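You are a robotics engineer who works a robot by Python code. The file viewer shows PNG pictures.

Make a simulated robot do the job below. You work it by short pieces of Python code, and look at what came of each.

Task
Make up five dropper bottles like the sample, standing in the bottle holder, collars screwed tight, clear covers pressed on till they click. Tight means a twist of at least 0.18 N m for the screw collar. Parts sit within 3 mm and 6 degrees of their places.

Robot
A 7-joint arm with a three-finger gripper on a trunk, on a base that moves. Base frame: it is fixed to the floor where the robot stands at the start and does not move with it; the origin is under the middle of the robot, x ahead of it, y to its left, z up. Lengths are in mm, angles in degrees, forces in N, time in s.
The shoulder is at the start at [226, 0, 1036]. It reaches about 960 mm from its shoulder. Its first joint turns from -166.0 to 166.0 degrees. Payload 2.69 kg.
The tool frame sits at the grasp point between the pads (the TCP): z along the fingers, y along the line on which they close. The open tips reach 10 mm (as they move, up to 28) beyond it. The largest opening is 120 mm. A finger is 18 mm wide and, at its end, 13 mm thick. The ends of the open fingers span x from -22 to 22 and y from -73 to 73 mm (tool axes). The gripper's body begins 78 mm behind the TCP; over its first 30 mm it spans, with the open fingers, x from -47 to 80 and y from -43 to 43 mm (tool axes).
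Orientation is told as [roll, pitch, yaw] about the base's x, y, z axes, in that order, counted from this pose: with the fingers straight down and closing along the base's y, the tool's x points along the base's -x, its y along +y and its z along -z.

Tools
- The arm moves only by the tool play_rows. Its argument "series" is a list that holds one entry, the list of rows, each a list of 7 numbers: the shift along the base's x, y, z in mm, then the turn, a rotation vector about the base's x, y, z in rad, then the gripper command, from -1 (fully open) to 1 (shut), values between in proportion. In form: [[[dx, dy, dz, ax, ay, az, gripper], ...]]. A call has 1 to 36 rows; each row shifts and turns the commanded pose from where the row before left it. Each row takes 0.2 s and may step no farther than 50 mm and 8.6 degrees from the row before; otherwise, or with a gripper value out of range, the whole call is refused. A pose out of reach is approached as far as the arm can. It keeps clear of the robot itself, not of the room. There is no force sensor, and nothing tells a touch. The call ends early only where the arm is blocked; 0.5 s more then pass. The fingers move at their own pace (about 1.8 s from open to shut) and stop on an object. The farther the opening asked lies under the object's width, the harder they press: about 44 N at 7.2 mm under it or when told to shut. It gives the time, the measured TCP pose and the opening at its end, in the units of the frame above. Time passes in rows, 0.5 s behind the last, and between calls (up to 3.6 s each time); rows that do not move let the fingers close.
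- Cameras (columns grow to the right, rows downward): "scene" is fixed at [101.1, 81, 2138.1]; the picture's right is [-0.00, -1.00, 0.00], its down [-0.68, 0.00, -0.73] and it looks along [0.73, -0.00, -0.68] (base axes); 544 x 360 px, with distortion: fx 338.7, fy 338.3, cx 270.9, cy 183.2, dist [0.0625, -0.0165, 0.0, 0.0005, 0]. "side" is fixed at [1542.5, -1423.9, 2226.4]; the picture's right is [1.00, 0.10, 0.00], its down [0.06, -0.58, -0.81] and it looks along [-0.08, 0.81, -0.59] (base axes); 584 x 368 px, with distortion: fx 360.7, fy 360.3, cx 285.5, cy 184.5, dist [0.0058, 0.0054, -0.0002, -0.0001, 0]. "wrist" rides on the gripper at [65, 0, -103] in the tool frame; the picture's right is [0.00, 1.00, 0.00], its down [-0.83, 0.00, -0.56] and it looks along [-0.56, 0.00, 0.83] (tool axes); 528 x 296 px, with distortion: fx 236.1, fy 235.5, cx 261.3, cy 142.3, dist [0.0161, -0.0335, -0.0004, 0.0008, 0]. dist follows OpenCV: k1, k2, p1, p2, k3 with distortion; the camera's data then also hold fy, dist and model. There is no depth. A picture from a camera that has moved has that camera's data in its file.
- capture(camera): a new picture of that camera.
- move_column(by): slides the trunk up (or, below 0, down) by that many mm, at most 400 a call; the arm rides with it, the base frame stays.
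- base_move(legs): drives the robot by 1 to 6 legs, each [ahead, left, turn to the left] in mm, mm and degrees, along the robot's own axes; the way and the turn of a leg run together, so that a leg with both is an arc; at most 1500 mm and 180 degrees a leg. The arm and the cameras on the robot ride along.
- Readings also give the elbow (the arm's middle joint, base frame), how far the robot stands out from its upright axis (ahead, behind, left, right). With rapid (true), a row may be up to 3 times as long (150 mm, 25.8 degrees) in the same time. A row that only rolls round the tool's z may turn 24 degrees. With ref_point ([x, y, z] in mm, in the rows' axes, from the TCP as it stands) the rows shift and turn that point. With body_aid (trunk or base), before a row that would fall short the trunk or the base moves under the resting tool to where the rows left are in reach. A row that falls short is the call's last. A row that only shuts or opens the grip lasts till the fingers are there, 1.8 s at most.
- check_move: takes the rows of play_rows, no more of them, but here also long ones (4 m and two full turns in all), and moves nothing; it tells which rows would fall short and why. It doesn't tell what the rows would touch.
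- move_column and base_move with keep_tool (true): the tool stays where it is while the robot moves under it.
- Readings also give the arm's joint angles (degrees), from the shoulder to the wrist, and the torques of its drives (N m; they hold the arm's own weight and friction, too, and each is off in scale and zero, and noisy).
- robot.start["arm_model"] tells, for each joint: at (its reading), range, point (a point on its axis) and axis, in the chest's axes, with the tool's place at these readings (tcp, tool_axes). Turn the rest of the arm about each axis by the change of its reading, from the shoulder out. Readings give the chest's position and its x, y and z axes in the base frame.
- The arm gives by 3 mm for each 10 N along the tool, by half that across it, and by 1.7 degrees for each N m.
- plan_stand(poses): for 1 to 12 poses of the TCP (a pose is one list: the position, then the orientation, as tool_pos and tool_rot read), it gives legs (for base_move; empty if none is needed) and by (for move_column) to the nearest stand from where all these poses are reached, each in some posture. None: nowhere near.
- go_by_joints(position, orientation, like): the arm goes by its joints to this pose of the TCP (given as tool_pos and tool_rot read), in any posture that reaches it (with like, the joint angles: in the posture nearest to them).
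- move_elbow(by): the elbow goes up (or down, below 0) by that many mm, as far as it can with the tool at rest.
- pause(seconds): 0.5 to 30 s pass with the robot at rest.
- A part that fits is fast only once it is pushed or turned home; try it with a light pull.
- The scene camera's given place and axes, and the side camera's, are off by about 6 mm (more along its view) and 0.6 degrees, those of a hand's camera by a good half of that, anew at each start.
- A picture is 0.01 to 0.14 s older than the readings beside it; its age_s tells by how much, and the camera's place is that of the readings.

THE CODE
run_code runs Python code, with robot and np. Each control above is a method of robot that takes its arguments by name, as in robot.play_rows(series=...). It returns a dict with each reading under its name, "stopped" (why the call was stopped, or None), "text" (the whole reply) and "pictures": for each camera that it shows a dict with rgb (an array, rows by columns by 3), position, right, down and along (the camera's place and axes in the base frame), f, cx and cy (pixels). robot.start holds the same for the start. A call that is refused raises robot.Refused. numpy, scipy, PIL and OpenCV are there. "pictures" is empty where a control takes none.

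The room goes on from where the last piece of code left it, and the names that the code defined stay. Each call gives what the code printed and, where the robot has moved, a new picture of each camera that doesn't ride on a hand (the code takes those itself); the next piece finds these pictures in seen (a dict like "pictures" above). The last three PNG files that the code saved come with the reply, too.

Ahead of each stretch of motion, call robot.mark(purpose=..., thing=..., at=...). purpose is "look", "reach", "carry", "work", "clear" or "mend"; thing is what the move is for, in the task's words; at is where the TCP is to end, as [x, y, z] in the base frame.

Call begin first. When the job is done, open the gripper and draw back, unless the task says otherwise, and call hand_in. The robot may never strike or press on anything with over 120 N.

Request:
begin()

```text
The code runs in /workdir/runs/start0.
time: 0.0
tool_pos: [359.3, -285.9, 1103.9]
tool_rot: [-0.1, 0.0, 0.0]
opening: 120.0
joint angles: [2.1, 107.9, 49.0, 116.8, 52.3, 114.8, 45.8]
joint torques: [-1.06, 11.09, -6.04, -5.83, -0.13, 0.01, 0.03]
elbow: [559.7, -39.6, 1171.4]
trunk travel left (down, up): [-613.0, 0.0]
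robot x, y, heading: [1.7, 0.6, 0.2]
stands out: [634.0, 306.0, 306.0, 368.0]
chest position: [125.7, 0.2, 1036.8]
chest axes: [[1.0, 0.0, 0.0], [0.0, 1.0, 0.0], [0.0, 0.0, 1.0]]
at 0 s; pictures: scene, side
```

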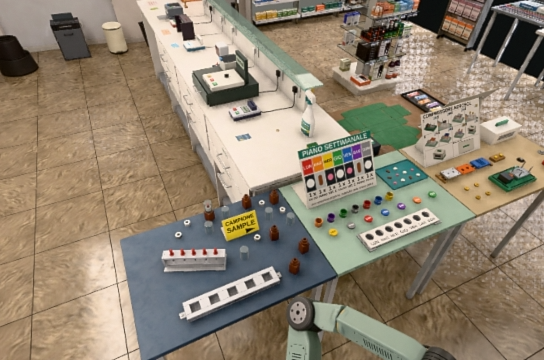

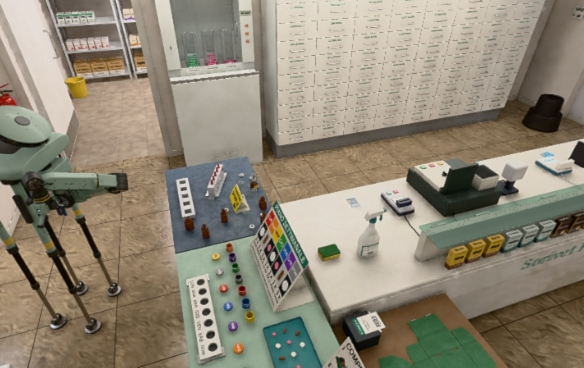

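```python
import cv2, json
from PIL import Image
print({k:(v if k not in ('pictures',) else None) for k,v in robot.start.items()})
for k,p in robot.start['pictures'].items():
    print(k,{a:(b if a!='rgb' else b.shape) for a,b in p.items()})
def crop(p,box,s,name):
    im=Image.fromarray(p['rgb']).crop(box)
    im=im.resize((im.width*s,im.height*s),Image.BICUBIC); im.save(name); 
P=robot.start['pictures']
crop(P['scene'],(110,170,350,360),5,'a.png')
crop(P['side'],(150,145,290,265),8,'b.png')
w=robot.capture(camera='wrist')
print(w.keys())
p=w['pictures']['wrist']
print({a:(b if a!='rgb' else b.shape) for a,b in p.items()})
crop(p,(0,0,528,296),2,'c.png')
```

```text
{'stopped': None, 'text': 'time: 0.0\ntool_pos: [359.3, -285.9, 1103.9]\ntool_rot: [-0.1, 0.0, 0.0]\nopening: 120.0\njoint angles: [2.1, 107.9, 49.0, 116.8, 52.3, 114.8, 45.8]\njoint torques: [-1.06, 11.09, -6.04, -5.83, -0.13, 0.01, 0.03]\nelbow: [559.7, -39.6, 1171.4]\ntrunk travel left (down, up): [-613.0, 0.0]\nrobot x, y, heading: [1.7, 0.6, 0.2]\nstands out: [634.0, 306.0, 306.0, 368.0]\nchest position: [125.7, 0.2, 1036.8]\nchest axes: [[1.0, 0.0, 0.0], [0.0, 1.0, 0.0], [0.0, 0.0, 1.0]]', 'time': 0.0, 'tool_pos': [359.3, -285.9, 1103.9], 'tool_rot': [-0.1, 0.0, 0.0], 'opening': 120.0, 'joint angles': [2.1, 107.9, 49.0, 116.8, 52.3, 114.8, 45.8], 'joint torques': [-1.06, 11.09, -6.04, -5.83, -0.13, 0.01, 0.03], 'elbow': [559.7, -39.6, 1171.4], 'trunk travel left (down, up)': [-613.0, 0.0], 'robot x, y, heading': [1.7, 0.6, 0.2], 'stands out': [634.0, 306.0, 306.0, 368.0], 'chest position': [125.7, 0.2, 1036.8], 'chest axes': [[1.0, 0.0, 0.0], [0.0, 1.0, 0.0], [0.0, 0.0, 1.0]], 'pictures': None, 'arm_model': {'at': [2.12, 107.87, 49.02, 116.76, 52.31, 114.76, 45.83], 'range': [[-164.0, 164.0], [-66.0,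 124.0], [-147.0, 147.0], [2.0, 147.0], [-164.0, 164.0], [-115.0, 115.0], [-172.0, 172.0]], 'point': [[100.0, 0.0, 100.0], [100.0, 0.0, 0.0], [202.7, -3.8, 33.1], [434.3, -39.0, 132.5], [387.7, -127.0, 200.3], [232.8, -286.4, 302.9], [232.8, -286.4, 232.9]], 'axis': [[0.0, 0.0, -1.0], [-0.037, -0.9993, 0.0], [0.9511, -0.0353, 0.3068], [0.2072, -0.6639, -0.7185], [-0.6328, -0.6511, 0.4191], [0.7171, -0.697, 0.0], [-0.0003, -0.0002, -1.0]], 'slides': [False, False, False, False, False, False, False], 'tcp': [232.8, -286.5, 67.5], 'tool_axes': [[-1.0, 0.0003, 0.0003], [0.0003, 1.0, -0.0002], [-0.0003, -0.0002, -1.0]]}}
scene {'position': array([ 101.1,   81. , 2138.1]), 'right': array([-0.0048, -1.    ,  0.    ]), 'down': array([-0.6837,  0.0033, -0.7297]), 'along': array([ 0.7297, -0.0035, -0.6837]), 'f': 338.7, 'cx': 270.9, 'cy': 183.2, 'fy': 338.3, 'dist': array([ 0.0625, -0.0165,  0.    ,  0.0005,  0.    ]), 'model': 'radial', 'age_s': 0.023, 'rgb': (360, 544, 3)}
wrist {'position': array([ 293.1, -287.9, 1205.6]), 'right': array([-4.1e-03,  1.0e+00, -3.0e-04]), 'down': array([0.8314, 0.0036, 0.5556]), 'along': array([ 0.5556,  0.0021, -0.8314]), 'f': 236.1, 'cx': 261.3, 'cy': 142.3, 'fy': 235.5, 'dist': array([ 0.0161, -0.0335, -0.0004,  0.0008,  0.    ]), 'model': 'radial', 'age_s': 0.023, 'rgb': (296, 528, 3)}
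side {'position': array([ 1542.5, -1423.9,  2226.4]), 'right': array([0.9951, 0.0984, 0.    ]), 'down': array([ 0.0577, -0.5837, -0.8099]), 'along': array([-0.0797,  0.806 , -0.5865]), 'f': 360.7, 'cx': 285.5, 'cy': 184.5, 'fy': 360.3, 'dist': array([ 0.0058,  0.0054, -0.0002, -0.0001,  0.    ]), 'model': 'radial', 'age_s': 0.045, 'rgb': (368, 584, 3)}
dict_keys(['stopped', 'text', 'taken', 'pictures'])
{'position': array([ 293.1, -287.9, 1205.6]), 'right': array([-4.1e-03,  1.0e+00, -3.0e-04]), 'down': array([0.8314, 0.0036, 0.5556]), 'along': array([ 0.5556,  0.0021, -0.8314]), 'f': 236.1, 'cx': 261.3, 'cy': 142.3, 'fy': 235.5, 'dist': array([ 0.0161, -0.0335, -0.0004,  0.0008,  0.    ]), 'model': 'radial', 'age_s': 0.023, 'rgb': (296, 528, 3)}
at 0 s; pictures: a.png, b.png, c.png
```

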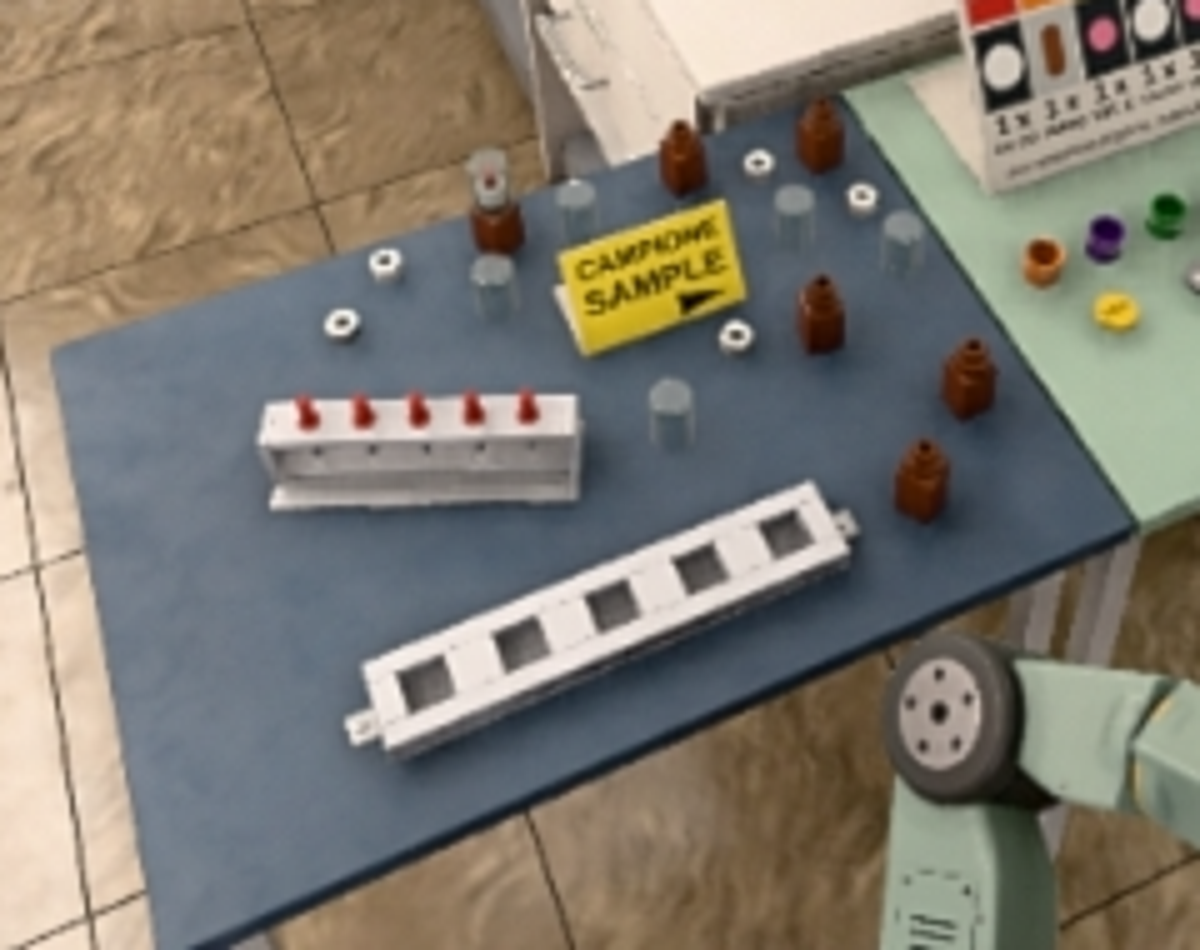

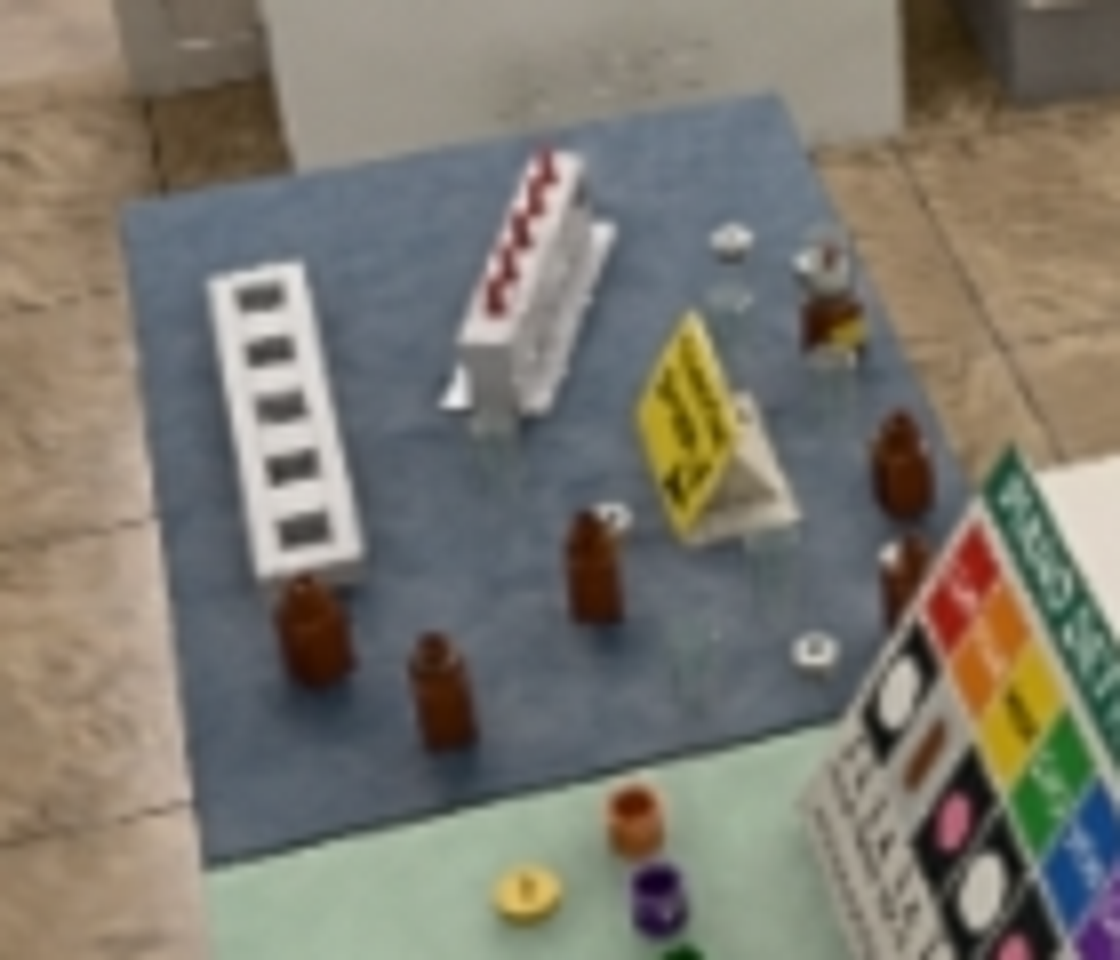

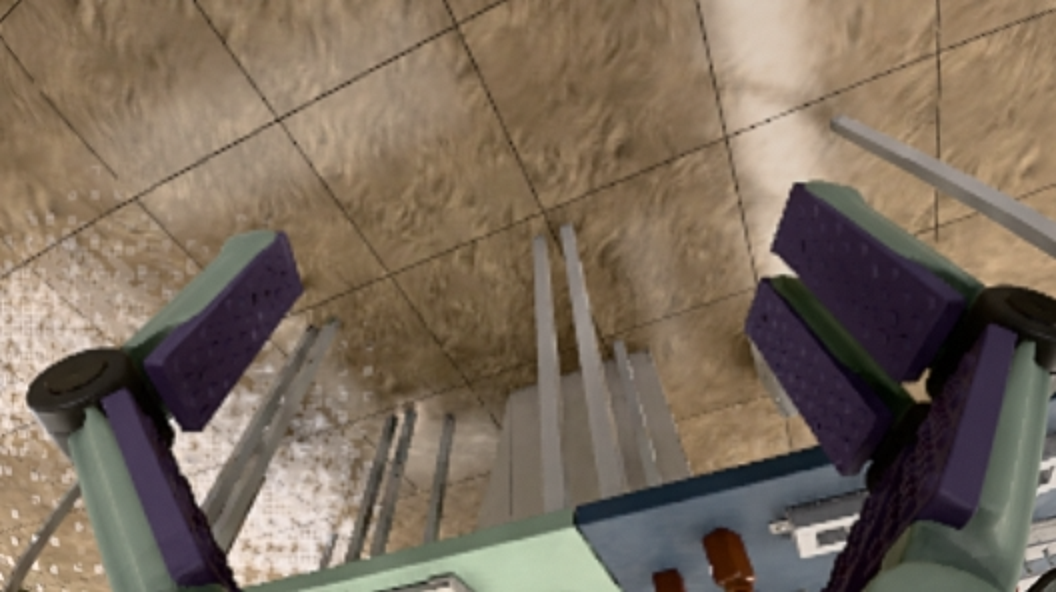

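```python
from scipy.spatial.transform import Rotation as Rot
def K(p): return np.array([[p['f'],0,p['cx']],[0,p.get('fy',p['f']),p['cy']],[0,0,1.]])
def Rc(p):
    M=np.array([p['right'],p['down'],p['along']],float)
    u,s,vt=np.linalg.svd(M); return u@vt
def ray(p,uv):
    n=cv2.undistortPoints(np.array([[uv]],float),K(p),np.array(p['dist'],float))[0,0]
    d=Rc(p).T@np.array([n[0],n[1],1.]); return np.array(p['position'],float),d/np.linalg.norm(d)
def proj(p,X):
    X=np.atleast_2d(np.array(X,float)); Xc=(X-p['position'])@Rc(p).T
    return cv2.projectPoints(Xc,np.zeros(3),np.zeros(3),K(p),np.array(p['dist'],float))[0][:,0]
def onz(p,uv,z):
    o,d=ray(p,uv); return o+d*(z-o[2])/d[2]
def tri(obs):
    A=np.zeros((3,3));b=np.zeros(3);rs=[]
    for p,uv in obs:
        o,d=ray(p,uv);M=np.eye(3)-np.outer(d,d);A+=M;b+=M@o;rs.append((o,M))
    X=np.linalg.solve(A,b);return X,[round(float(np.linalg.norm(M@(X-o))),1) for o,M in rs]
np.set_printoptions(precision=1,suppress=True,linewidth=150)
S0,D0=P['scene'],P['side']
sa=lambda x,y:(110+(x+.5)/5-.5,170+(y+.5)/5-.5)
sb=lambda x,y:(150+(x+.5)/8-.5,145+(y+.5)/8-.5)
pairs={'tbl FL':((52,349),(778,93)),'tbl NR':((1137,527),(205,866)),
'h1':((426,684),(260,297)),'h2':((520,644),(270,350)),'h3':((611,604),(281,406)),'h4':((699,568),(292,466)),'h5':((784,533),(304,529)),
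'b1':((925,446),(305,583)),'b2':((974,346),(433,645)),'b3':((822,282),(590,518)),'b4':((681,127),(899,420)),
'c1':((342,321),(731,238)),'c3':((735,334),(612,515)),'c5':((861,195),(815,649)),
'd5':((527,393),(495,285)),'d1':((303,398),(546,150)),'samp':((488,160),(826,243)),'sign':((724,199),(738,435)),'sign2':((560,253),(692,312))}
for k,(a,b) in pairs.items():
    print(k,*tri([(S0,sa(*a)),(D0,sb(*b))]))
crop(P['scene'],(180,185,310,260),9,'a.png')
crop(P['side'],(220,160,280,240),12,'b.png')
```

```text
tbl FL [1055.7  752.3  885.3] [11.4, 11.4]
tbl NR [ 870.1 -205.4  881.3] [9.8, 9.8]
h1 [719.1 358.4 913.7] [9.8, 9.8]
h2 [750.  291.5 913.6] [10.2, 10.2]
h3 [781.8 223.9 914. ] [10.8, 10.8]
h4 [812.7 156.2 913.2] [11.0, 11.0]
h5 [843.9  88.4 912.8] [11.2, 11.2]
b1 [890.6 -26.3 965.7] [11.1, 11.1]
b2 [991.6 -74.6 964.1] [11.9, 11.9]
b3 [1061.8   56.4  967. ] [10.0, 10.0]
b4 [1254.8  190.2  965.7] [12.0, 12.0]
c1 [1067.7  491.4  906.1] [11.7, 11.7]
c3 [1052.8  134.8  904.4] [10.5, 10.5]
c5 [1222.6   14.3  902.2] [12.6, 12.6]
d5 [932.1 300.1 982.5] [10.8, 10.8]
d1 [925.2 480.2 988.1] [10.5, 10.5]
samp [1175.4  360.5 1000.5] [14.4, 14.4]
sign [1148.4  144.7  979. ] [11.9, 11.9]
sign2 [1084.8  288.7  978.2] [12.0, 12.0]
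at 0 s; pictures: a.png, b.png
```

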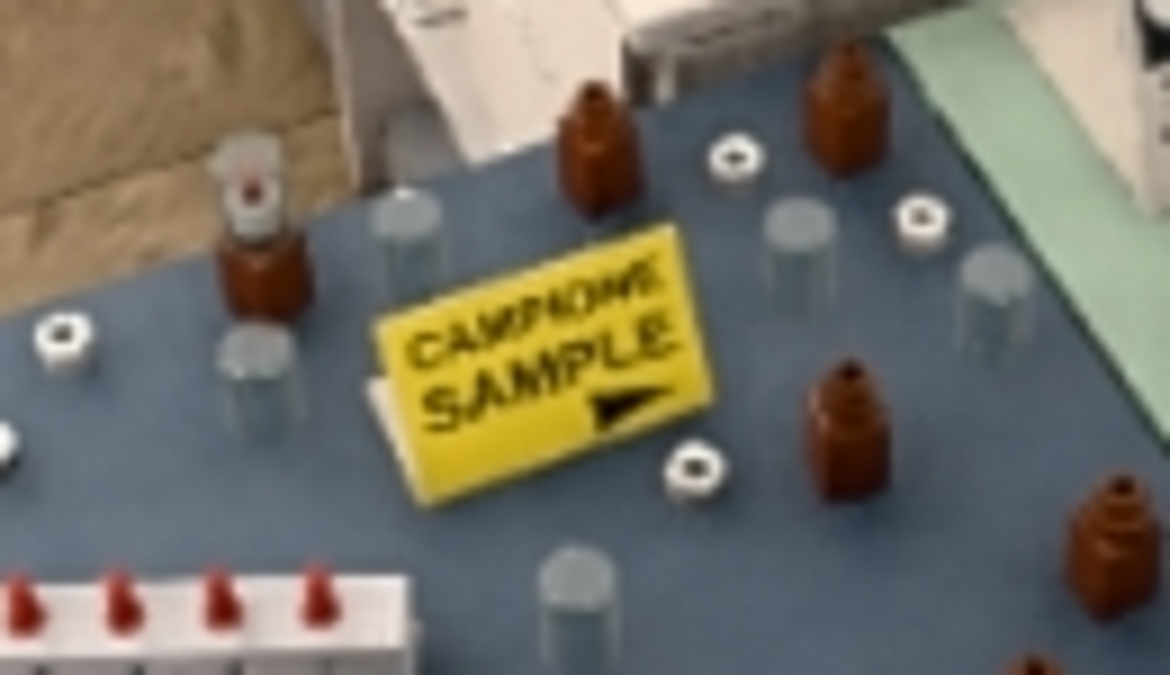

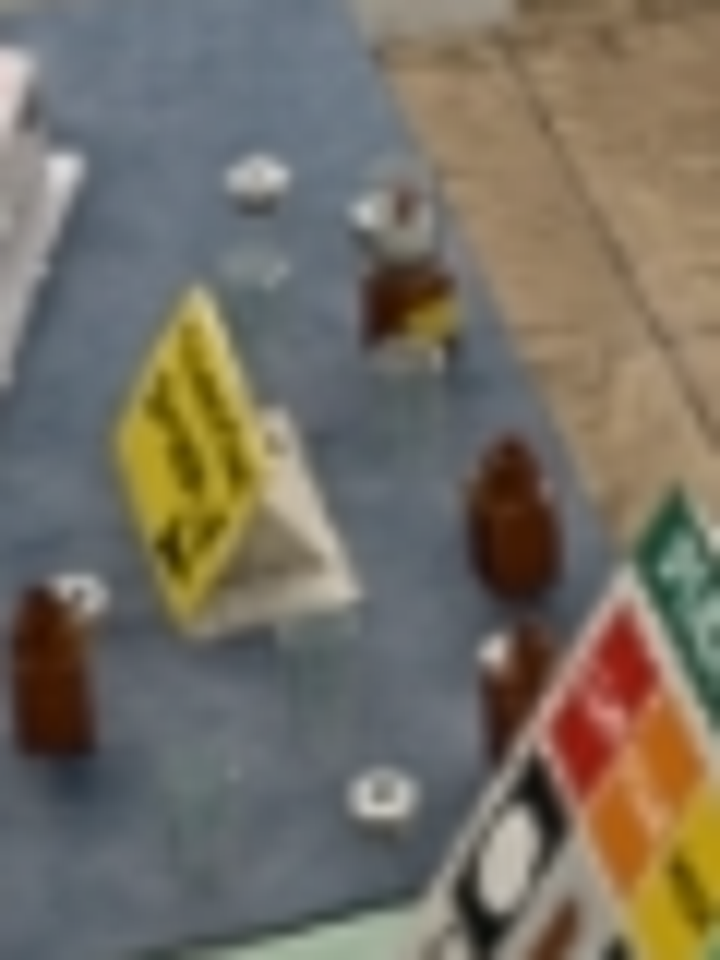

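```python
TH=np.radians(24.8); U=np.array([np.cos(TH),np.sin(TH),0]); V=np.array([-np.sin(TH),np.cos(TH),0])
def uv(X): return np.array([X@U,X@V,X[2]])
def xy(u,v,z): return U*u+V*v+np.array([0,0,z])
# scene-only estimates, corrected by mean offset to the triangulated ones
off=np.mean([tri([(S0,sa(*a)),(D0,sb(*b))])[0]-onz(S0,sa(*a),tri([(S0,sa(*a)),(D0,sb(*b))])[0][2]) for a,b in pairs.values()],0); print(off)
items={'b1':((925,446),966),'b2':((974,346),966),'b3':((822,282),966),'b4':((681,127),966),'b5':((822,103),966),
'c1':((342,321),904),'c2':((385,260),904),'c3':((735,334),904),'c4':((759,160),904),'c5':((861,195),904),
'k1':((671,392),945),'k2':((493,269),945),'k3':((575,191),945),'k4':((795,197),945),'k5':((903,224),945),
'd1':((303,398),985),'d5':((527,393),985),'h1':((426,684),913),'h5':((784,533),913),'samp':((488,160),1000)}
R0={}
for k,(a,z) in items.items():
    R0[k]=onz(S0,sa(*a),z)+off; print(k,R0[k],uv(R0[k]))
for nm,a in {'NR':(1137,527),'FR':(840,90),'FL':(52,349),'Nmid':(190,945)}.items(): print(nm,uv(onz(S0,sa(*a),883)+off))
poses=[list(R0[k][:2])+[z,0,0,25] for k,z in [('b5',950),('b5',1080),('b4',950),('c2',915),('c2',1080),('c1',915),('h1',960),('h5',960),('h5',1100),('b1',950),('b2',950),('d1',1100)]]
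r=robot.plan_stand(poses=poses);print(r)
crop(P['side'],(0,80,200,350),4,'b.png')
```

```text
[-11.1  -7.7  -0. ]
b1 [889.3 -27.1 966. ] [ 796.  -397.6  966. ]
b2 [990.4 -75.  966. ] [ 867.6 -483.5  966. ]
b3 [1061.7   54.8  966. ] [ 986.8 -395.6  966. ]
b4 [1257.3  190.1  966. ] [1221.1 -354.8  966. ]
b5 [1290.1   52.2  966. ] [1193.  -493.8  966. ]
c1 [1070.3  493.5  904. ] [1178.6   -0.9  904. ]
c2 [1142.8  467.5  904. ] [1233.5  -55.   904. ]
c3 [1052.5  133.8  904. ] [1011.5 -320.   904. ]
c4 [1271.7  115.4  904. ] [1202.8 -428.6  904. ]
c5 [1223.4   14.1  904. ] [1116.5 -500.4  904. ]
k1 [958.9 184.8 945. ] [ 948.  -234.4  945. ]
k2 [1096.3  354.5  945. ] [1143.8 -138.1  945. ]
k3 [1192.4  289.1  945. ] [1203.7 -237.7  945. ]
k4 [1183.5   79.   945. ] [1107.5 -424.7  945. ]
k5 [1148.8  -22.3  945. ] [1033.5 -502.1  945. ]
d1 [926.8 481.9 985. ] [1043.4   48.7  985. ]
d5 [929.7 299.6 985. ] [ 969.6 -118.   985. ]
h1 [716.8 358.1 913. ] [800.9  24.4 913. ]
h5 [842.6  88.1 913. ] [ 801.8 -273.5  913. ]
samp [1181.2  363.3 1000. ] [1224.7 -165.6 1000. ]
NR [ 699.7 -551.   883. ]
FR [1279.4 -556.8  883. ]
FL [1277.6  242.6  883. ]
Nmid [705.  220.3 883. ]
{'stopped': None, 'text': 'legs: None\nby: None', 'legs': None, 'by': None, 'pictures': {}}
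at 0 s; pictures: scene, side, b.png
```

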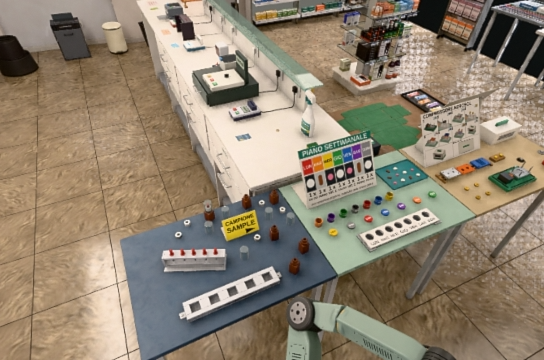

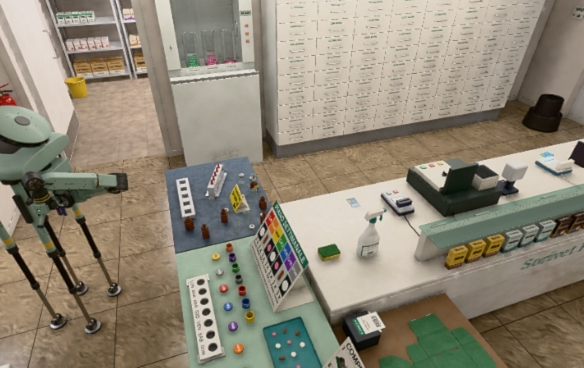

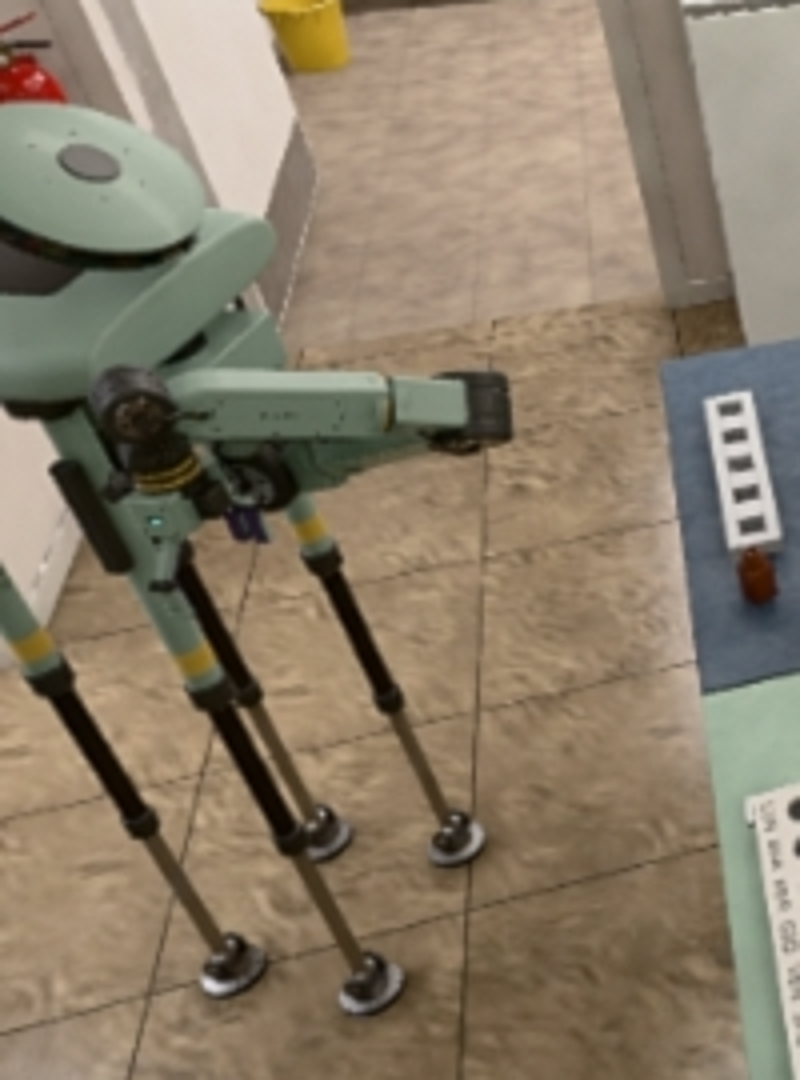

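```python
AM=robot.start['arm_model']; q0=np.array(AM['at']); PT=np.array(AM['point']); AX=np.array(AM['axis']); RG=np.array(AM['range'])
AX=AX/np.linalg.norm(AX,axis=1)[:,None]
def fk(q):
    R=np.eye(3);t=np.zeros(3);pts=[]
    for i in range(7):
        pts.append(R@PT[i]+t)
        Ri=Rot.from_rotvec(AX[i]*np.radians(q[i]-q0[i])).as_matrix()
        t=t+R@(PT[i]-Ri@PT[i]); R=R@Ri
    return R@np.array(AM['tcp'])+t, R@np.array(AM['tool_axes']).T, np.array(pts)
print(fk(np.zeros(7)))
RD=np.diag([-1.,1,-1])
def Rtool(rpy): return Rot.from_euler('xyz',rpy,degrees=True).as_matrix()@RD
from scipy.optimize import least_squares
def ik(X,R,qi,w=0.01):
    def f(q):
        p,Rq,_=fk(q); return np.r_[p-X,Rot.from_matrix(Rq@R.T).as_rotvec()*300,(q-qi)*w]
    s=least_squares(f,np.clip(qi,RG[:,0]+.1,RG[:,1]-.1),bounds=(RG[:,0],RG[:,1]))
    return s.x,np.linalg.norm(s.fun[:6])
for z in [-130,-80,0,60]:
    for r in [200,250,300,400,500,600,650,680,700,720]:
        q,e=ik(np.array([100+r,0,z]),Rtool([0,0,0]),np.array([-40,108,49,100,52,100,0.]))
        print(z,r,round(e,1),q,fk(q)[2][3])
```

```text
(array([ 100.1,   -0.1, -955.4]), array([[-1.,  0., -0.],
       [ 0.,  1.,  0.],
       [ 0.,  0., -1.]]), array([[ 100. ,    0. ,  100. ],
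       [ 100. ,    0. ,    0. ],
       [ 100. ,    0. , -108. ],
       [ 135.2,    0.1, -360. ],
       [ 100. ,    0. , -475.2],
       [ 100. ,   -0. , -720. ],
       [ 100. ,   -0. , -790. ]]))
-130 200 38.0 [-66.3  80.3  59.3 147.   64.2 115.   95.4] [271.7 315.5 -42.7]
-130 250 0.7 [-66.3  78.3  61.7 147.   71.9 115.   98.2] [271.2 313.6 -56.3]
-130 300 0.0 [-64.6  81.3  65.5 139.   76.8 112.5 104.8] [282.5 309.7 -40. ]
-130 400 0.0 [-59.5  89.5  72.7 121.4  81.2 104.9 117. ] [311.8 293.1   7.6]
-130 500 0.0 [-50.6  94.   77.9 101.3  83.6 101.1 128.2] [354.2 255.3  32.4]
-130 600 0.0 [-38.5  96.5  82.1  76.5  85.5  99.1 141.2] [401.2 195.   45.5]
-130 650 0.0 [-30.3  97.3  84.2  60.1  86.5  98.6 149.6] [425.5 149.8  49.3]
-130 680 0.0 [-23.8  97.7  85.6  47.2  87.3  98.5 156.2] [440.2 111.7  50.9]
-130 700 0.0 [-17.7  97.9  86.6  35.   88.2  98.4 162.3] [450.1  74.7  51.7]
-130 720 3.8 [ -7.9  98.1  87.8  15.7  89.9  98.  172. ] [457.6  14.3  52.3]
-80 200 16.0 [-65.4  85.4  49.2 147.   54.6 115.   91.7] [274.6 316.7  -5.9]
-80 250 0.0 [-64.6  84.9  53.9 143.2  62.7 115.   96.9] [280.3 313.4 -11.3]
-80 300 0.0 [-62.2  85.7  58.1 135.5  69.  115.  103.2] [294.4 304.9  -8.1]
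-80 400 0.0 [-56.3  89.2  64.5 118.4  78.  112.6 115.7] [326.1 282.1  10.3]
-80 500 0.0 [-49.   95.8  72.1  98.5  81.3 106.7 128.4] [359.5 247.6  47. ]
-80 600 0.0 [-37.2  99.6  78.6  73.3  83.9 103.6 142.2] [402.7 186.3  67.1]
-80 650 0.0 [-28.7 100.9  81.8  56.2  85.3 102.8 151.1] [426.1 138.5  73.1]
-80 680 0.0 [-21.4 101.5  84.1  42.   86.5 102.5 158.5] [440.4  96.   75.6]
-80 700 0.0 [-13.6 102.   86.1  26.5  88.  102.4 166.4] [450.1  48.2  76.9]
-80 720 10.8 [ -7.8 102.   86.9  15.4  89.9 101.1 172. ] [453.3  13.1  76.5]
0 200 0.0 [-65.5  95.2  38.7 140.6  43.4 115.   91.4] [267.7 314.8  60.1]
0 250 0.0 [-64.4  96.2  45.4 134.5  51.3 115.   98.5] [276.1 309.5  63.4]
0 300 0.0 [-62.1  97.1  50.8 127.6  58.  115.  104.7] [290.2 300.4  66.4]
0 400 0.0 [-55.1  98.6  58.8 111.4  68.9 115.  116.6] [326.9 272.4  71.8]
0 500 0.0 [-45.6  99.9  64.3  91.6  78.3 115.  129.1] [369.1 229.1  77.1]
0 600 0.0 [-33.9 105.5  74.3  65.2  81.8 110.4 145. ] [404.8 163.8 105.3]
0 650 0.0 [-23.9 107.4  79.8  45.5  84.2 109.2 155.9] [426.5 106.6 113.5]
0 680 0.0 [-12.2 108.5  84.9  23.1  87.2 108.9 167.8] [440.2  37.6 117. ]
0 700 12.4 [ -7.9 108.3  85.3  15.   89.9 107.5 172. ] [442.5  11.7 115.7]
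0 720 27.5 [ -7.7 108.   85.6  14.8  89.9 105.4 172. ] [443.2  10.9 113.7]
60 200 0.0 [-68.5 104.5  34.8 132.1  37.6 115.   96.3] [243.8 310.2 118. ]
60 250 0.0 [-66.5 105.3  41.6 126.5  44.9 115.  102.6] [256.8 302.8 120.7]
60 300 0.0 [-63.6 106.2  47.5 120.   51.3 115.  108.4] [273.9 292.2 123.3]
60 400 0.0 [-55.7 107.8  57.3 104.3  62.1 115.  119.8] [314.2 261.7 128.4]
60 500 0.0 [-45.2 109.3  65.4  84.4  71.3 115.  132.4] [358.6 215.1 133. ]
60 600 0.0 [-30.1 110.9  73.3  56.   80.7 115.  148.9] [404.7 137.6 138.2]
60 650 0.0 [-16.2 113.1  81.6  29.8  85.1 114.  163.7] [425.7  58.5 146. ]
60 680 14.8 [ -7.9 113.1  84.   14.5  89.9 112.2 172. ] [431.3  10.3 144.8]
60 700 29.6 [ -7.8 112.8  84.4  14.4  89.9 110.1 172. ] [432.3   9.9 142.4]
60 720 44.4 [ -7.7 112.4  84.8  14.3  89.9 107.9 172. ] [433.4   9.4 140. ]
at 0 s; pictures: none, as the robot has not moved
```

```python
LOG=[]; PICS=[]
ST={}
def upd(r):
    if 'tool_pos' in r:
        ST.clear(); ST.update({k:v for k,v in r.items() if k!='pictures'}); LOG.append(dict(ST))
    return r
def show():
    X=np.array(ST['tool_pos']);print('t',ST['time'],'stop',ST['stopped'],'pos',X,'uv',uv(X),'rot',ST['tool_rot'],'open',ST['opening'],'\n  q',ST['joint angles'],'tq',ST['joint torques'],'elbow',uv(np.array(ST['elbow'])))
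def snap(name=None,s=2):
    p=robot.capture(camera='wrist')['pictures']['wrist']; p=dict(p); p['st']=dict(ST); p['id']=len(PICS); PICS.append(p)
    if name: crop(p,(0,0,528,296),s,name)
    print('pic',p['id'],p['position'])
    return p
upd(robot.start)
tgt=xy(560-226,-220,0)[:2]-np.array([1.7,.6]); th=np.radians(24.6)
Vm=np.array([[np.sin(th),-(1-np.cos(th))],[1-np.cos(th),np.sin(th)]])/th
leg=np.linalg.solve(Vm,tgt);print(leg)
robot.mark(purpose='reach',thing='first bottle',at=list(xy(334+358,-220-286,1104)))
r=upd(robot.base_move(legs=[[float(leg[0]),float(leg[1]),24.6]]));print(r['text']);show()
p=snap('c.png')
```

```text
[ 374.8 -143.8]
time: 2.6
tool_pos: [836.9, -166.2, 1103.6]
tool_rot: [0.1, 0.0, 25.1]
opening: 120.0
joint angles: [2.1, 107.9, 49.0, 116.8, 52.3, 114.7, 45.8]
joint torques: [-1.01, 11.5, -6.08, -5.26, -0.04, 0.07, 0.05]
elbow: [916.0, 145.6, 1169.4]
trunk travel left (down, up): [-613.0, 0.0]
robot x, y, heading: [390.7, -58.0, 25.1]
stands out: [634.0, 306.0, 306.0, 368.0]
chest position: [504.8, -5.4, 1036.9]
chest axes: [[0.9048, 0.4258, 0.0003], [-0.4258, 0.9048, 0.0], [-0.0003, -0.0001, 1.0]]
t 2.6 stop None pos [ 836.9 -166.2 1103.6] uv [ 690.  -501.9 1103.6] rot [0.1, 0.0, 25.1] open 120.0 
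  q [2.1, 107.9, 49.0, 116.8, 52.3, 114.7, 45.8] tq [-1.01, 11.5, -6.08, -5.26, -0.04, 0.07, 0.05] elbow [ 892.6 -252.  1169.4]
pic 0 [ 779.5 -193.8 1206.4]
at 3 s; pictures: scene, side, c.png
```

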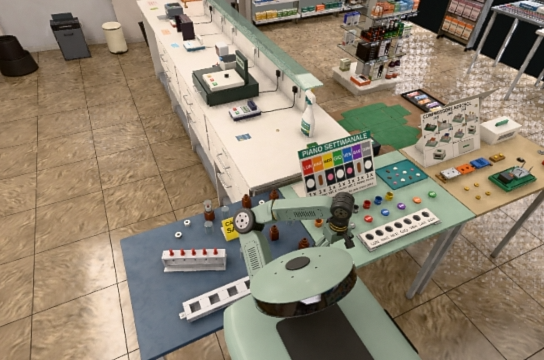

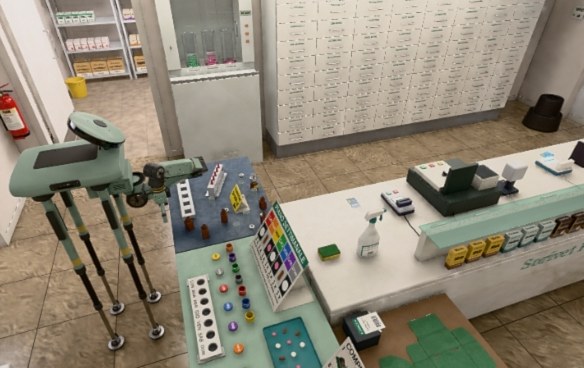

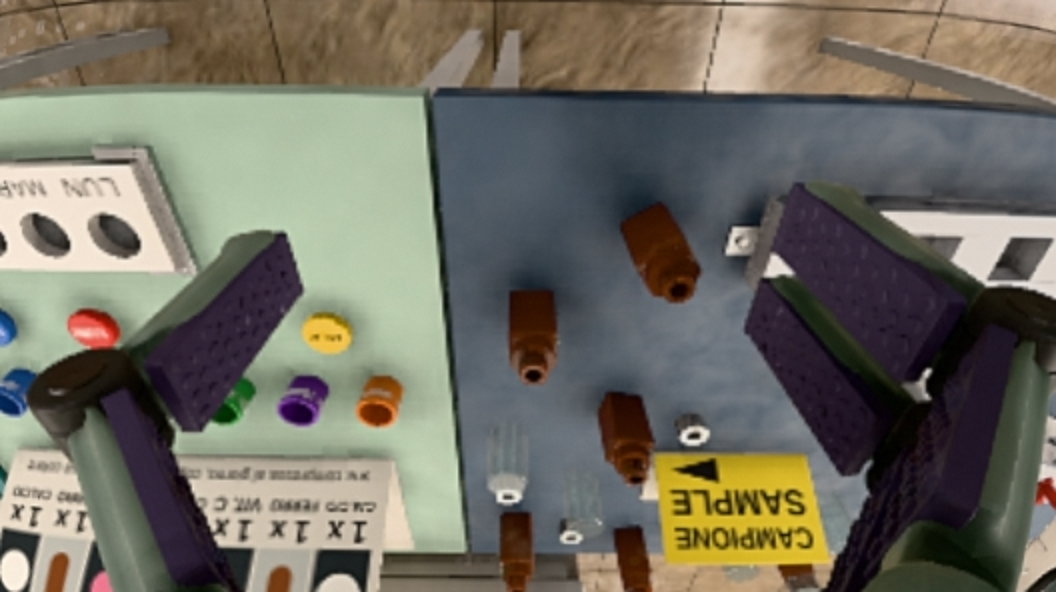

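```python
def zoom(p,box,s,name,pts=None,lines=None,gam=1.0):
    a=p['rgb'][box[1]:box[3],box[0]:box[2]].astype(np.float32)/255
    a=(np.clip(a,0,1)**gam*255).astype(np.uint8)
    a=cv2.resize(a,None,fx=s,fy=s,interpolation=cv2.INTER_CUBIC).copy()
    T=lambda q:(np.array(q,float)-box[:2]+.5)*s-.5
    if lines is not None:
        for L in lines:
            cv2.polylines(a,[np.round(T(L)*16).astype(np.int32)],False,(0,255,0),1,cv2.LINE_AA,4)
    if pts is not None:
        for q in pts: cv2.drawMarker(a,tuple(np.round(T(q)).astype(int)),(0,255,255),cv2.MARKER_CROSS,9,1)
    st=10 if s>=5 else 20
    for x in range(-(-box[0]//st)*st,box[2],st):
        X=int(round((x-box[0]+.5)*s-.5));cv2.line(a,(X,0),(X,6),(255,255,0),1);cv2.putText(a,str(x),(X-12,18),0,.38,(255,255,0),1)
    for y in range(-(-box[1]//st)*st,box[3],st):
        Y=int(round((y-box[1]+.5)*s-.5));cv2.line(a,(0,Y),(6,Y),(255,255,0),1);cv2.putText(a,str(y),(8,Y+4),0,.38,(255,255,0),1)
    Image.fromarray(a).save(name)
zoom(PICS[0],(240,90,400,200),8,'a.png',gam=.6)
zoom(PICS[0],(230,180,390,296),8,'b.png',gam=.6)
for i in range(3):
    p=robot.capture(camera='wrist')['pictures']['wrist'];print(p['position'],np.round(p['right'],4).tolist(),np.round(p['along'],4).tolist(),np.abs(p['rgb'].astype(int)-PICS[0]['rgb']).mean())
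print(robot.check_move(series=[[[100,100,-40,0,0,1.2,-0.1]]])['text'])
```

```text
[ 779.5 -193.8 1206.4] [-0.43, 0.9029, 0.0002] [0.5005, 0.2385, -0.8323] 1.019651754026754
[ 779.5 -193.8 1206.4] [-0.43, 0.9029, 0.0002] [0.5005, 0.2385, -0.8323] 4.598365410865411
[ 779.5 -193.8 1206.4] [-0.43, 0.9029, 0.0002] [0.5005, 0.2385, -0.8323] 2.7119889776139776
every row is in reach
at 3 s; pictures: scene, side, a.png, b.png
```

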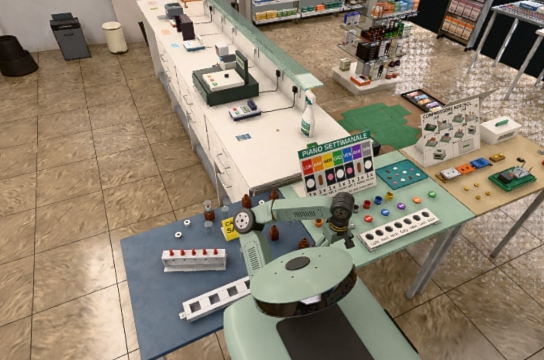

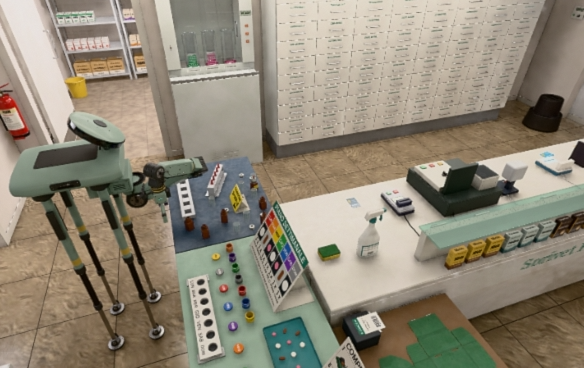

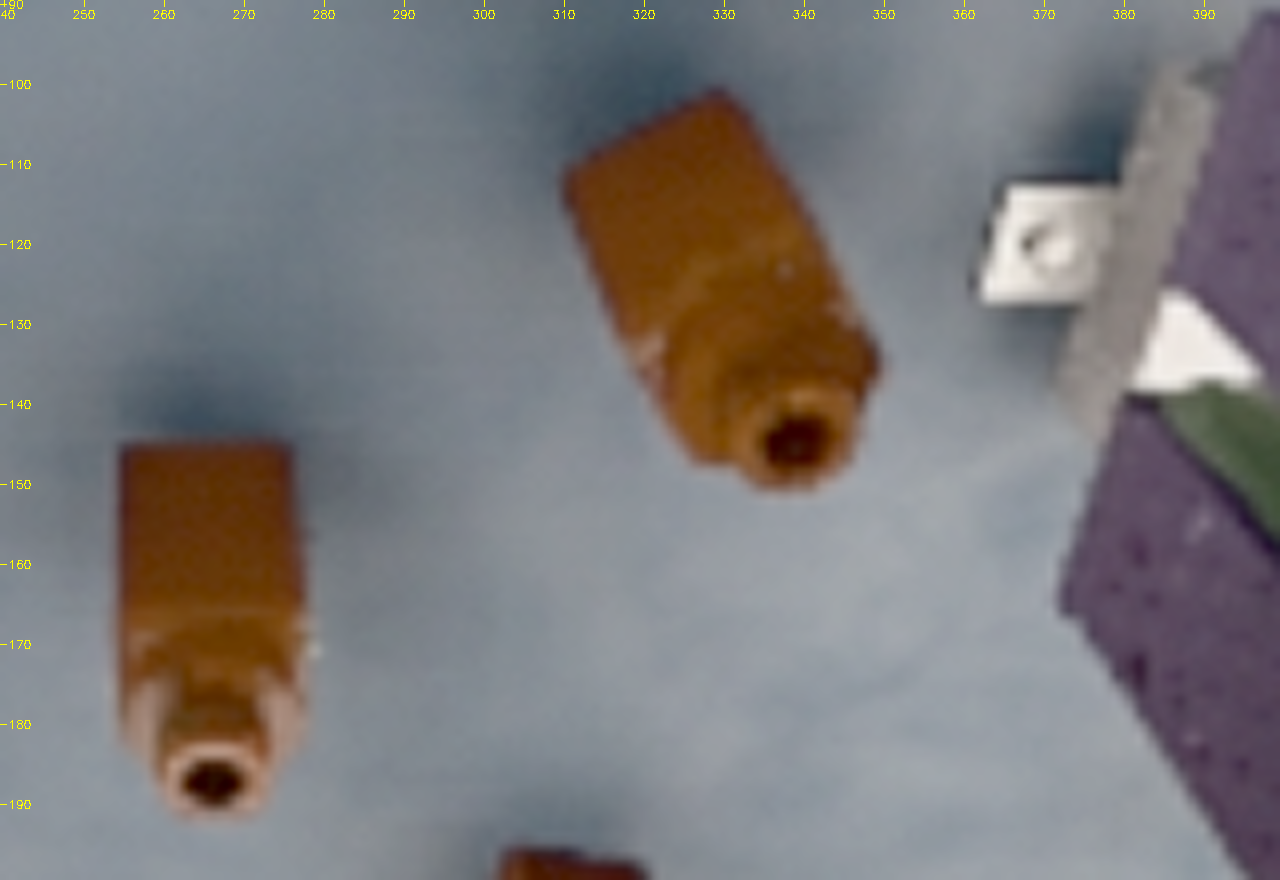

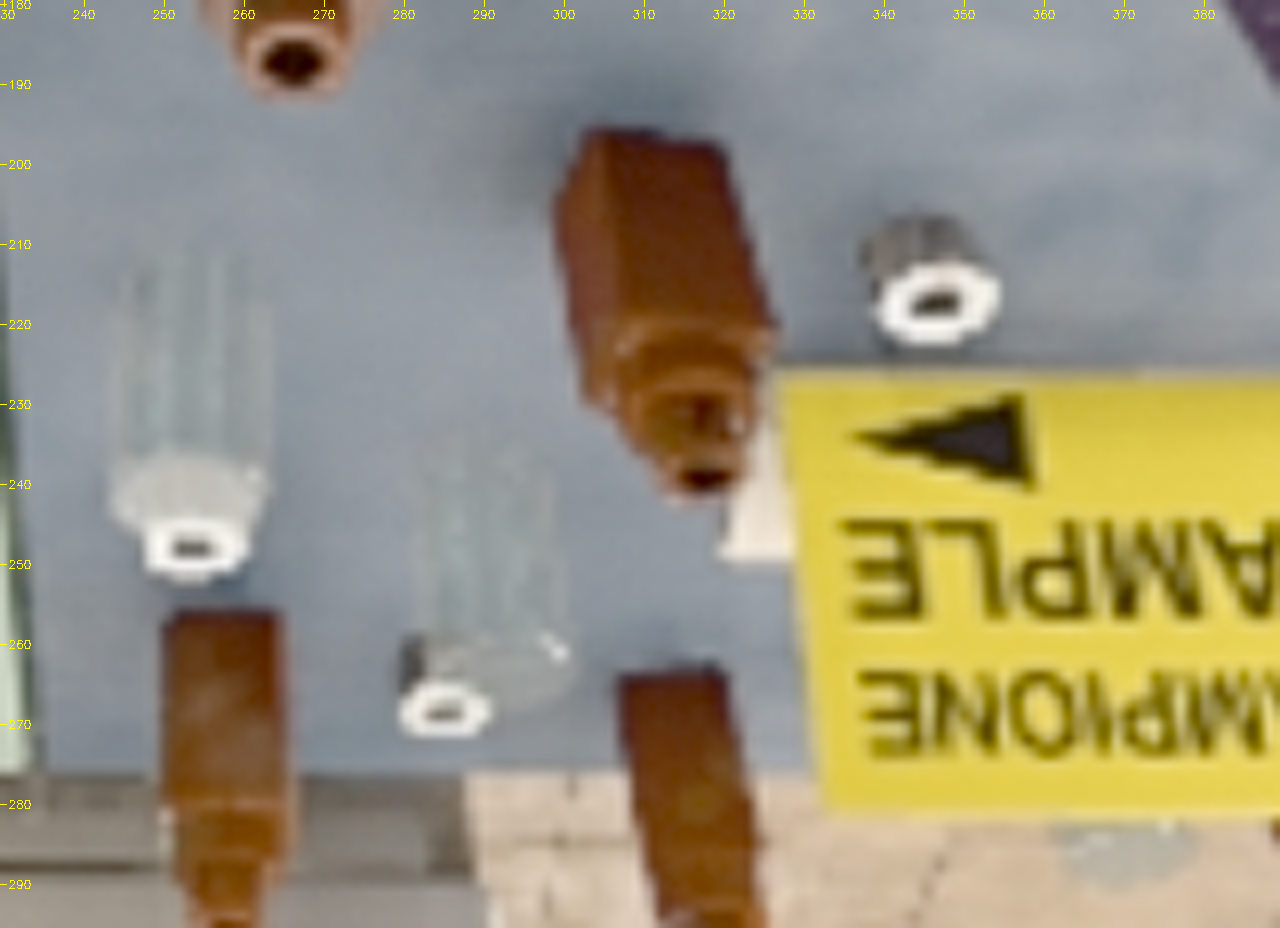

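```python
p=PICS[0]
for nm,(a,b) in {'b1':((309.6,111),(329.8,100.3)),'b2':((254.3,144.8),(276,144.5)),'b3':((302.5,195.3),(320,197.3)),'b5':((250,255.8),(264.6,255.7)),'b4':((306.6,263.8),(320.3,262.4))}.items():
    A=uv(onz(p,a,883));B=uv(onz(p,b,883));d=B-A
    n=np.array([d[1],-d[0],0])/np.linalg.norm(d)
    print(nm,A,B,round(np.linalg.norm(d),1),'yaw',round(np.degrees(np.arctan2(n[1],n[0])),1),'centre',(A+B)/2+n*np.linalg.norm(d)/2)
for nm,a in {'b1':(338.8,144.5),'b2':(266.2,187.2),'b3':(317.3,239)}.items():
    print(nm,[uv(onz(p,a,z)) for z in (955,965,975)], tri([(p,a),(S0,sa(*items[nm][0]))]))
print(uv(onz(p,(218,44.5),883)),uv(onz(p,(500,55),883)))
```

```text
b1 [ 784.  -428.1  883. ] [ 766.3 -400.6  883. ] 32.6 yaw 32.8 centre [ 788.8 -405.5  883. ]
b2 [ 846.9 -511.9  883. ] [ 845.8 -475.9  883. ] 35.9 yaw 1.6 centre [ 864.3 -493.4  883. ]
b3 [ 964.3 -419.3  883. ] [ 969.3 -384.7  883. ] 35.0 yaw -8.3 centre [ 984.1 -404.5  883. ]
b5 [1172.8 -523.9  883. ] [1172.  -488.6  883. ] 35.3 yaw 1.4 centre [1190.1 -505.8  883. ]
b4 [1206.6 -382.9  883. ] [1199.9 -349.6  883. ] 34.0 yaw 11.5 centre [1219.9 -362.9  883. ]
b1 [array([ 796.1, -401.3,  955. ]), array([ 789.3, -405.3,  965. ]), array([ 782.5, -409.4,  975. ])] (array([901.5, -22.5, 950.5]), [8.2, 8.2])
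b2 [array([ 872.9, -492.8,  955. ]), array([ 863.1, -493.2,  965. ]), array([ 853.3, -493.6,  975. ])] (array([1023. ,  -70.8,  932.6]), [3.3, 3.3])
b3 [array([ 997.3, -400.2,  955. ]), array([ 982.5, -404.3,  965. ]), array([ 967.8, -408.4,  975. ])] (array([1084.9,   62.9,  947.9]), [2.3, 2.3])
[ 690.8 -557.9  883. ] [ 696.1 -179.7  883. ]
at 3 s; pictures: none, as the robot has not moved
```

```python
THD=24.8
# commanded state in table frame: u,v,z,yaw,opening
CMD=np.r_[uv(np.array(ST['tool_pos'])),ST['tool_rot'][2]-THD,120.]
def g_of(op): return float(np.clip(1-op/60,-1,1))
def dense(wps,blend):
    W=[np.array(w,float) for w in wps]; out=[W[0]]
    for i in range(1,len(W)-1):
        a,b,c=W[i-1],W[i],W[i+1]
        la=max(np.linalg.norm((b-a)[:3]),1e-6);lc=max(np.linalg.norm((c-b)[:3]),1e-6)
        bl=blend[i-1] if hasattr(blend,'__len__') else blend
        fa=min(bl/la,.5 if i>1 else .9);fc=min(bl/lc,.5 if i<len(W)-2 else .9)
        p0=b+(a-b)*fa;p2=b+(c-b)*fc
        for t in np.linspace(0,1,13): out.append((1-t)**2*p0+2*t*(1-t)*b+t*t*p2)
    out.append(W[-1]);return np.array(out)
def mkrows(wps,v=40,w=7.5,blend=30,start=None,nmin=1):
    s0=CMD if start is None else start
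    W=[np.array(s0,float)]
    for x in wps:
        W.append(np.array([W[-1][i] if (i>=len(x) or x[i] is None) else x[i] for i in range(5)],float))
    D=dense(W,blend); d=np.diff(D,axis=0)
    c=np.maximum.reduce([np.linalg.norm(d[:,:3],axis=1)/v,np.abs(d[:,3])/w,np.abs(d[:,4])/13.,np.full(len(d),1e-6)])
    s=np.r_[0,np.cumsum(c)];T=s[-1]
    n=nmin
    while True:
        k=np.arange(n); pr=np.minimum(1,np.minimum(k+1,n-k)/2.5)
        if pr.sum()>=T: break
        n+=1
    ss=np.r_[0,np.cumsum(pr)]/pr.sum()*T
    Q=np.array([np.interp(ss,s,D[:,j]) for j in range(5)]).T
    rows=[]
    for a,b in zip(Q[:-1],Q[1:]):
        e=b-a; X=xy(e[0],e[1],e[2]); rows.append([float(X[0]),float(X[1]),float(X[2]),0.,0.,float(np.radians(e[3])),g_of(b[4])])
    return rows,Q[-1]
def play(rows,end):
    global CMD
    for i in range(0,len(rows),36):
        r=upd(robot.play_rows(series=[rows[i:i+36]]))
        if r['stopped']: print('STOPPED',r['text']);break
    CMD=np.array(end,float); ST['cmd']=CMD.copy(); LOG[-1]['cmd']=CMD.copy(); show()
    print('  cmd',CMD,'meas-cmd',uv(np.array(ST['tool_pos']))-CMD[:3],round((ST['tool_rot'][2]-THD-CMD[3]+180)%360-180,2),'rows',len(rows))
    return r
def go(wps,purpose=None,thing=None,check=True,**k):
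    rows,end=mkrows(wps,**k)
    if check and len(rows)<=36:
        t=robot.check_move(series=[rows])['text']
        if 'every row is in reach' not in t: print('NOT MOVED:',t); raise RuntimeError('reach')
    if purpose: robot.mark(purpose=purpose,thing=thing,at=[float(a) for a in xy(*end[:3])])
    return play(rows,end)
def grip(op,purpose=None,thing=None):
    if purpose: robot.mark(purpose=purpose,thing=thing,at=[float(a) for a in xy(*CMD[:3])])
    e=CMD.copy();e[4]=op
    return play([[0,0,0,0,0,0,g_of(op)]],e)
r=go([(789,-405,1040,33,66)],'reach','first bottle')
print(r.keys(), r['pictures'].keys())
p=snap('c.png')
```

```text
t 4.2 stop None pos [ 885.4  -37.9 1039.6] uv [ 787.8 -405.8 1039.6] rot [0.2, 0.0, 57.9] open 65.8 
  q [-31.3, 109.2, 55.6, 127.2, 53.1, 103.2, 41.0] tq [-1.05, 9.84, -6.45, -6.12, -0.07, 0.08, 0.06] elbow [ 856.6  -68.4 1169.3]
  cmd [ 789. -405. 1040.   33.   66.] meas-cmd [-1.2 -0.8 -0.4] 0.1 rows 6
dict_keys(['stopped', 'text', 'time', 'tool_pos', 'tool_rot', 'opening', 'joint angles', 'joint torques', 'elbow', "joints allow a turn about the tool's z of", 'trunk travel left (down, up)', 'robot x, y, heading', 'stands out', 'chest position', 'chest axes', 'pictures']) dict_keys([])
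pic 1 [ 851.3  -92.3 1140.7]
at 4 s; pictures: scene, side, c.png
```

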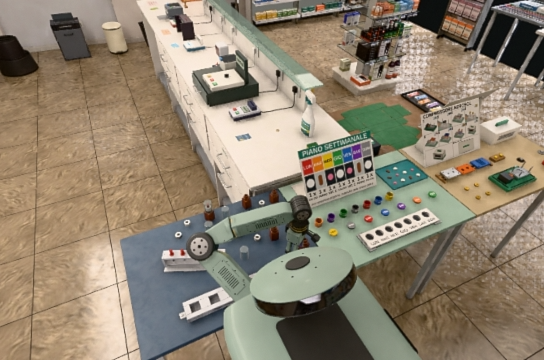

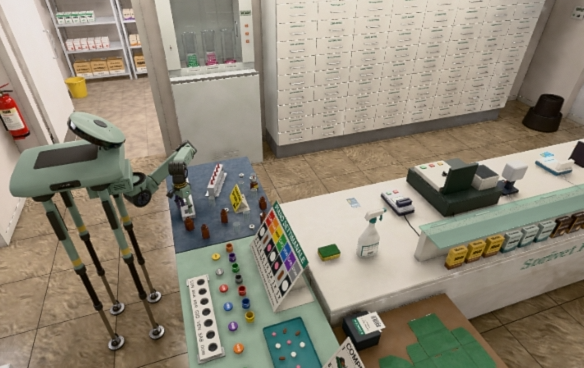

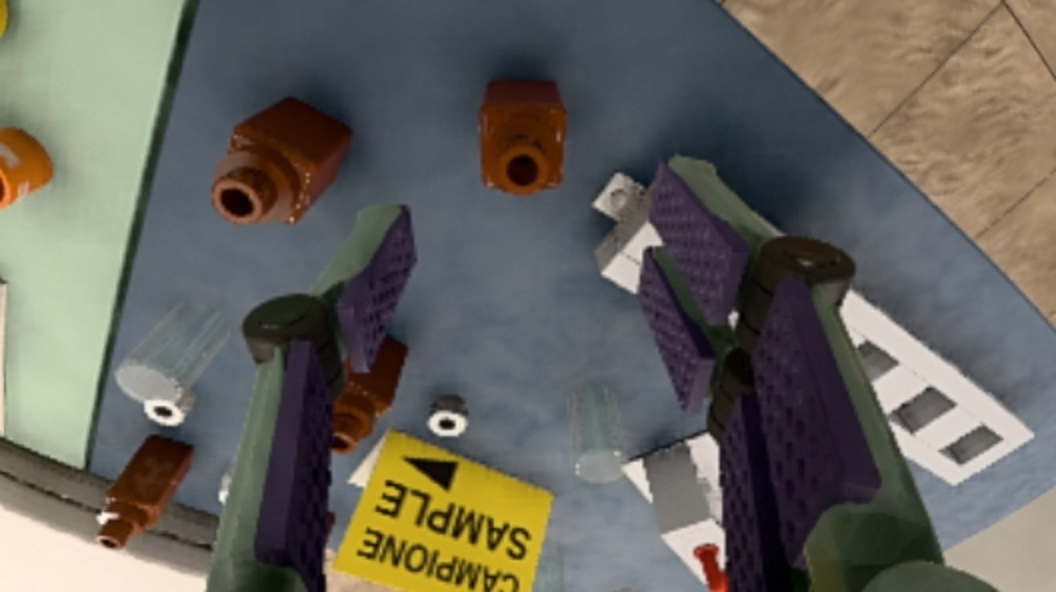

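```python
zoom(PICS[1],(160,30,380,215),6,'a.png',gam=.6)
zoom(PICS[0],(60,105,170,225),8,'b.png',gam=.6)
zoom(PICS[0],(365,80,500,245),7,'c.png',gam=.6)
print(ST["joints allow a turn about the tool's z of"])
```

```text
[140.0, -220.0]
at 4 s; pictures: a.png, b.png, c.png
```

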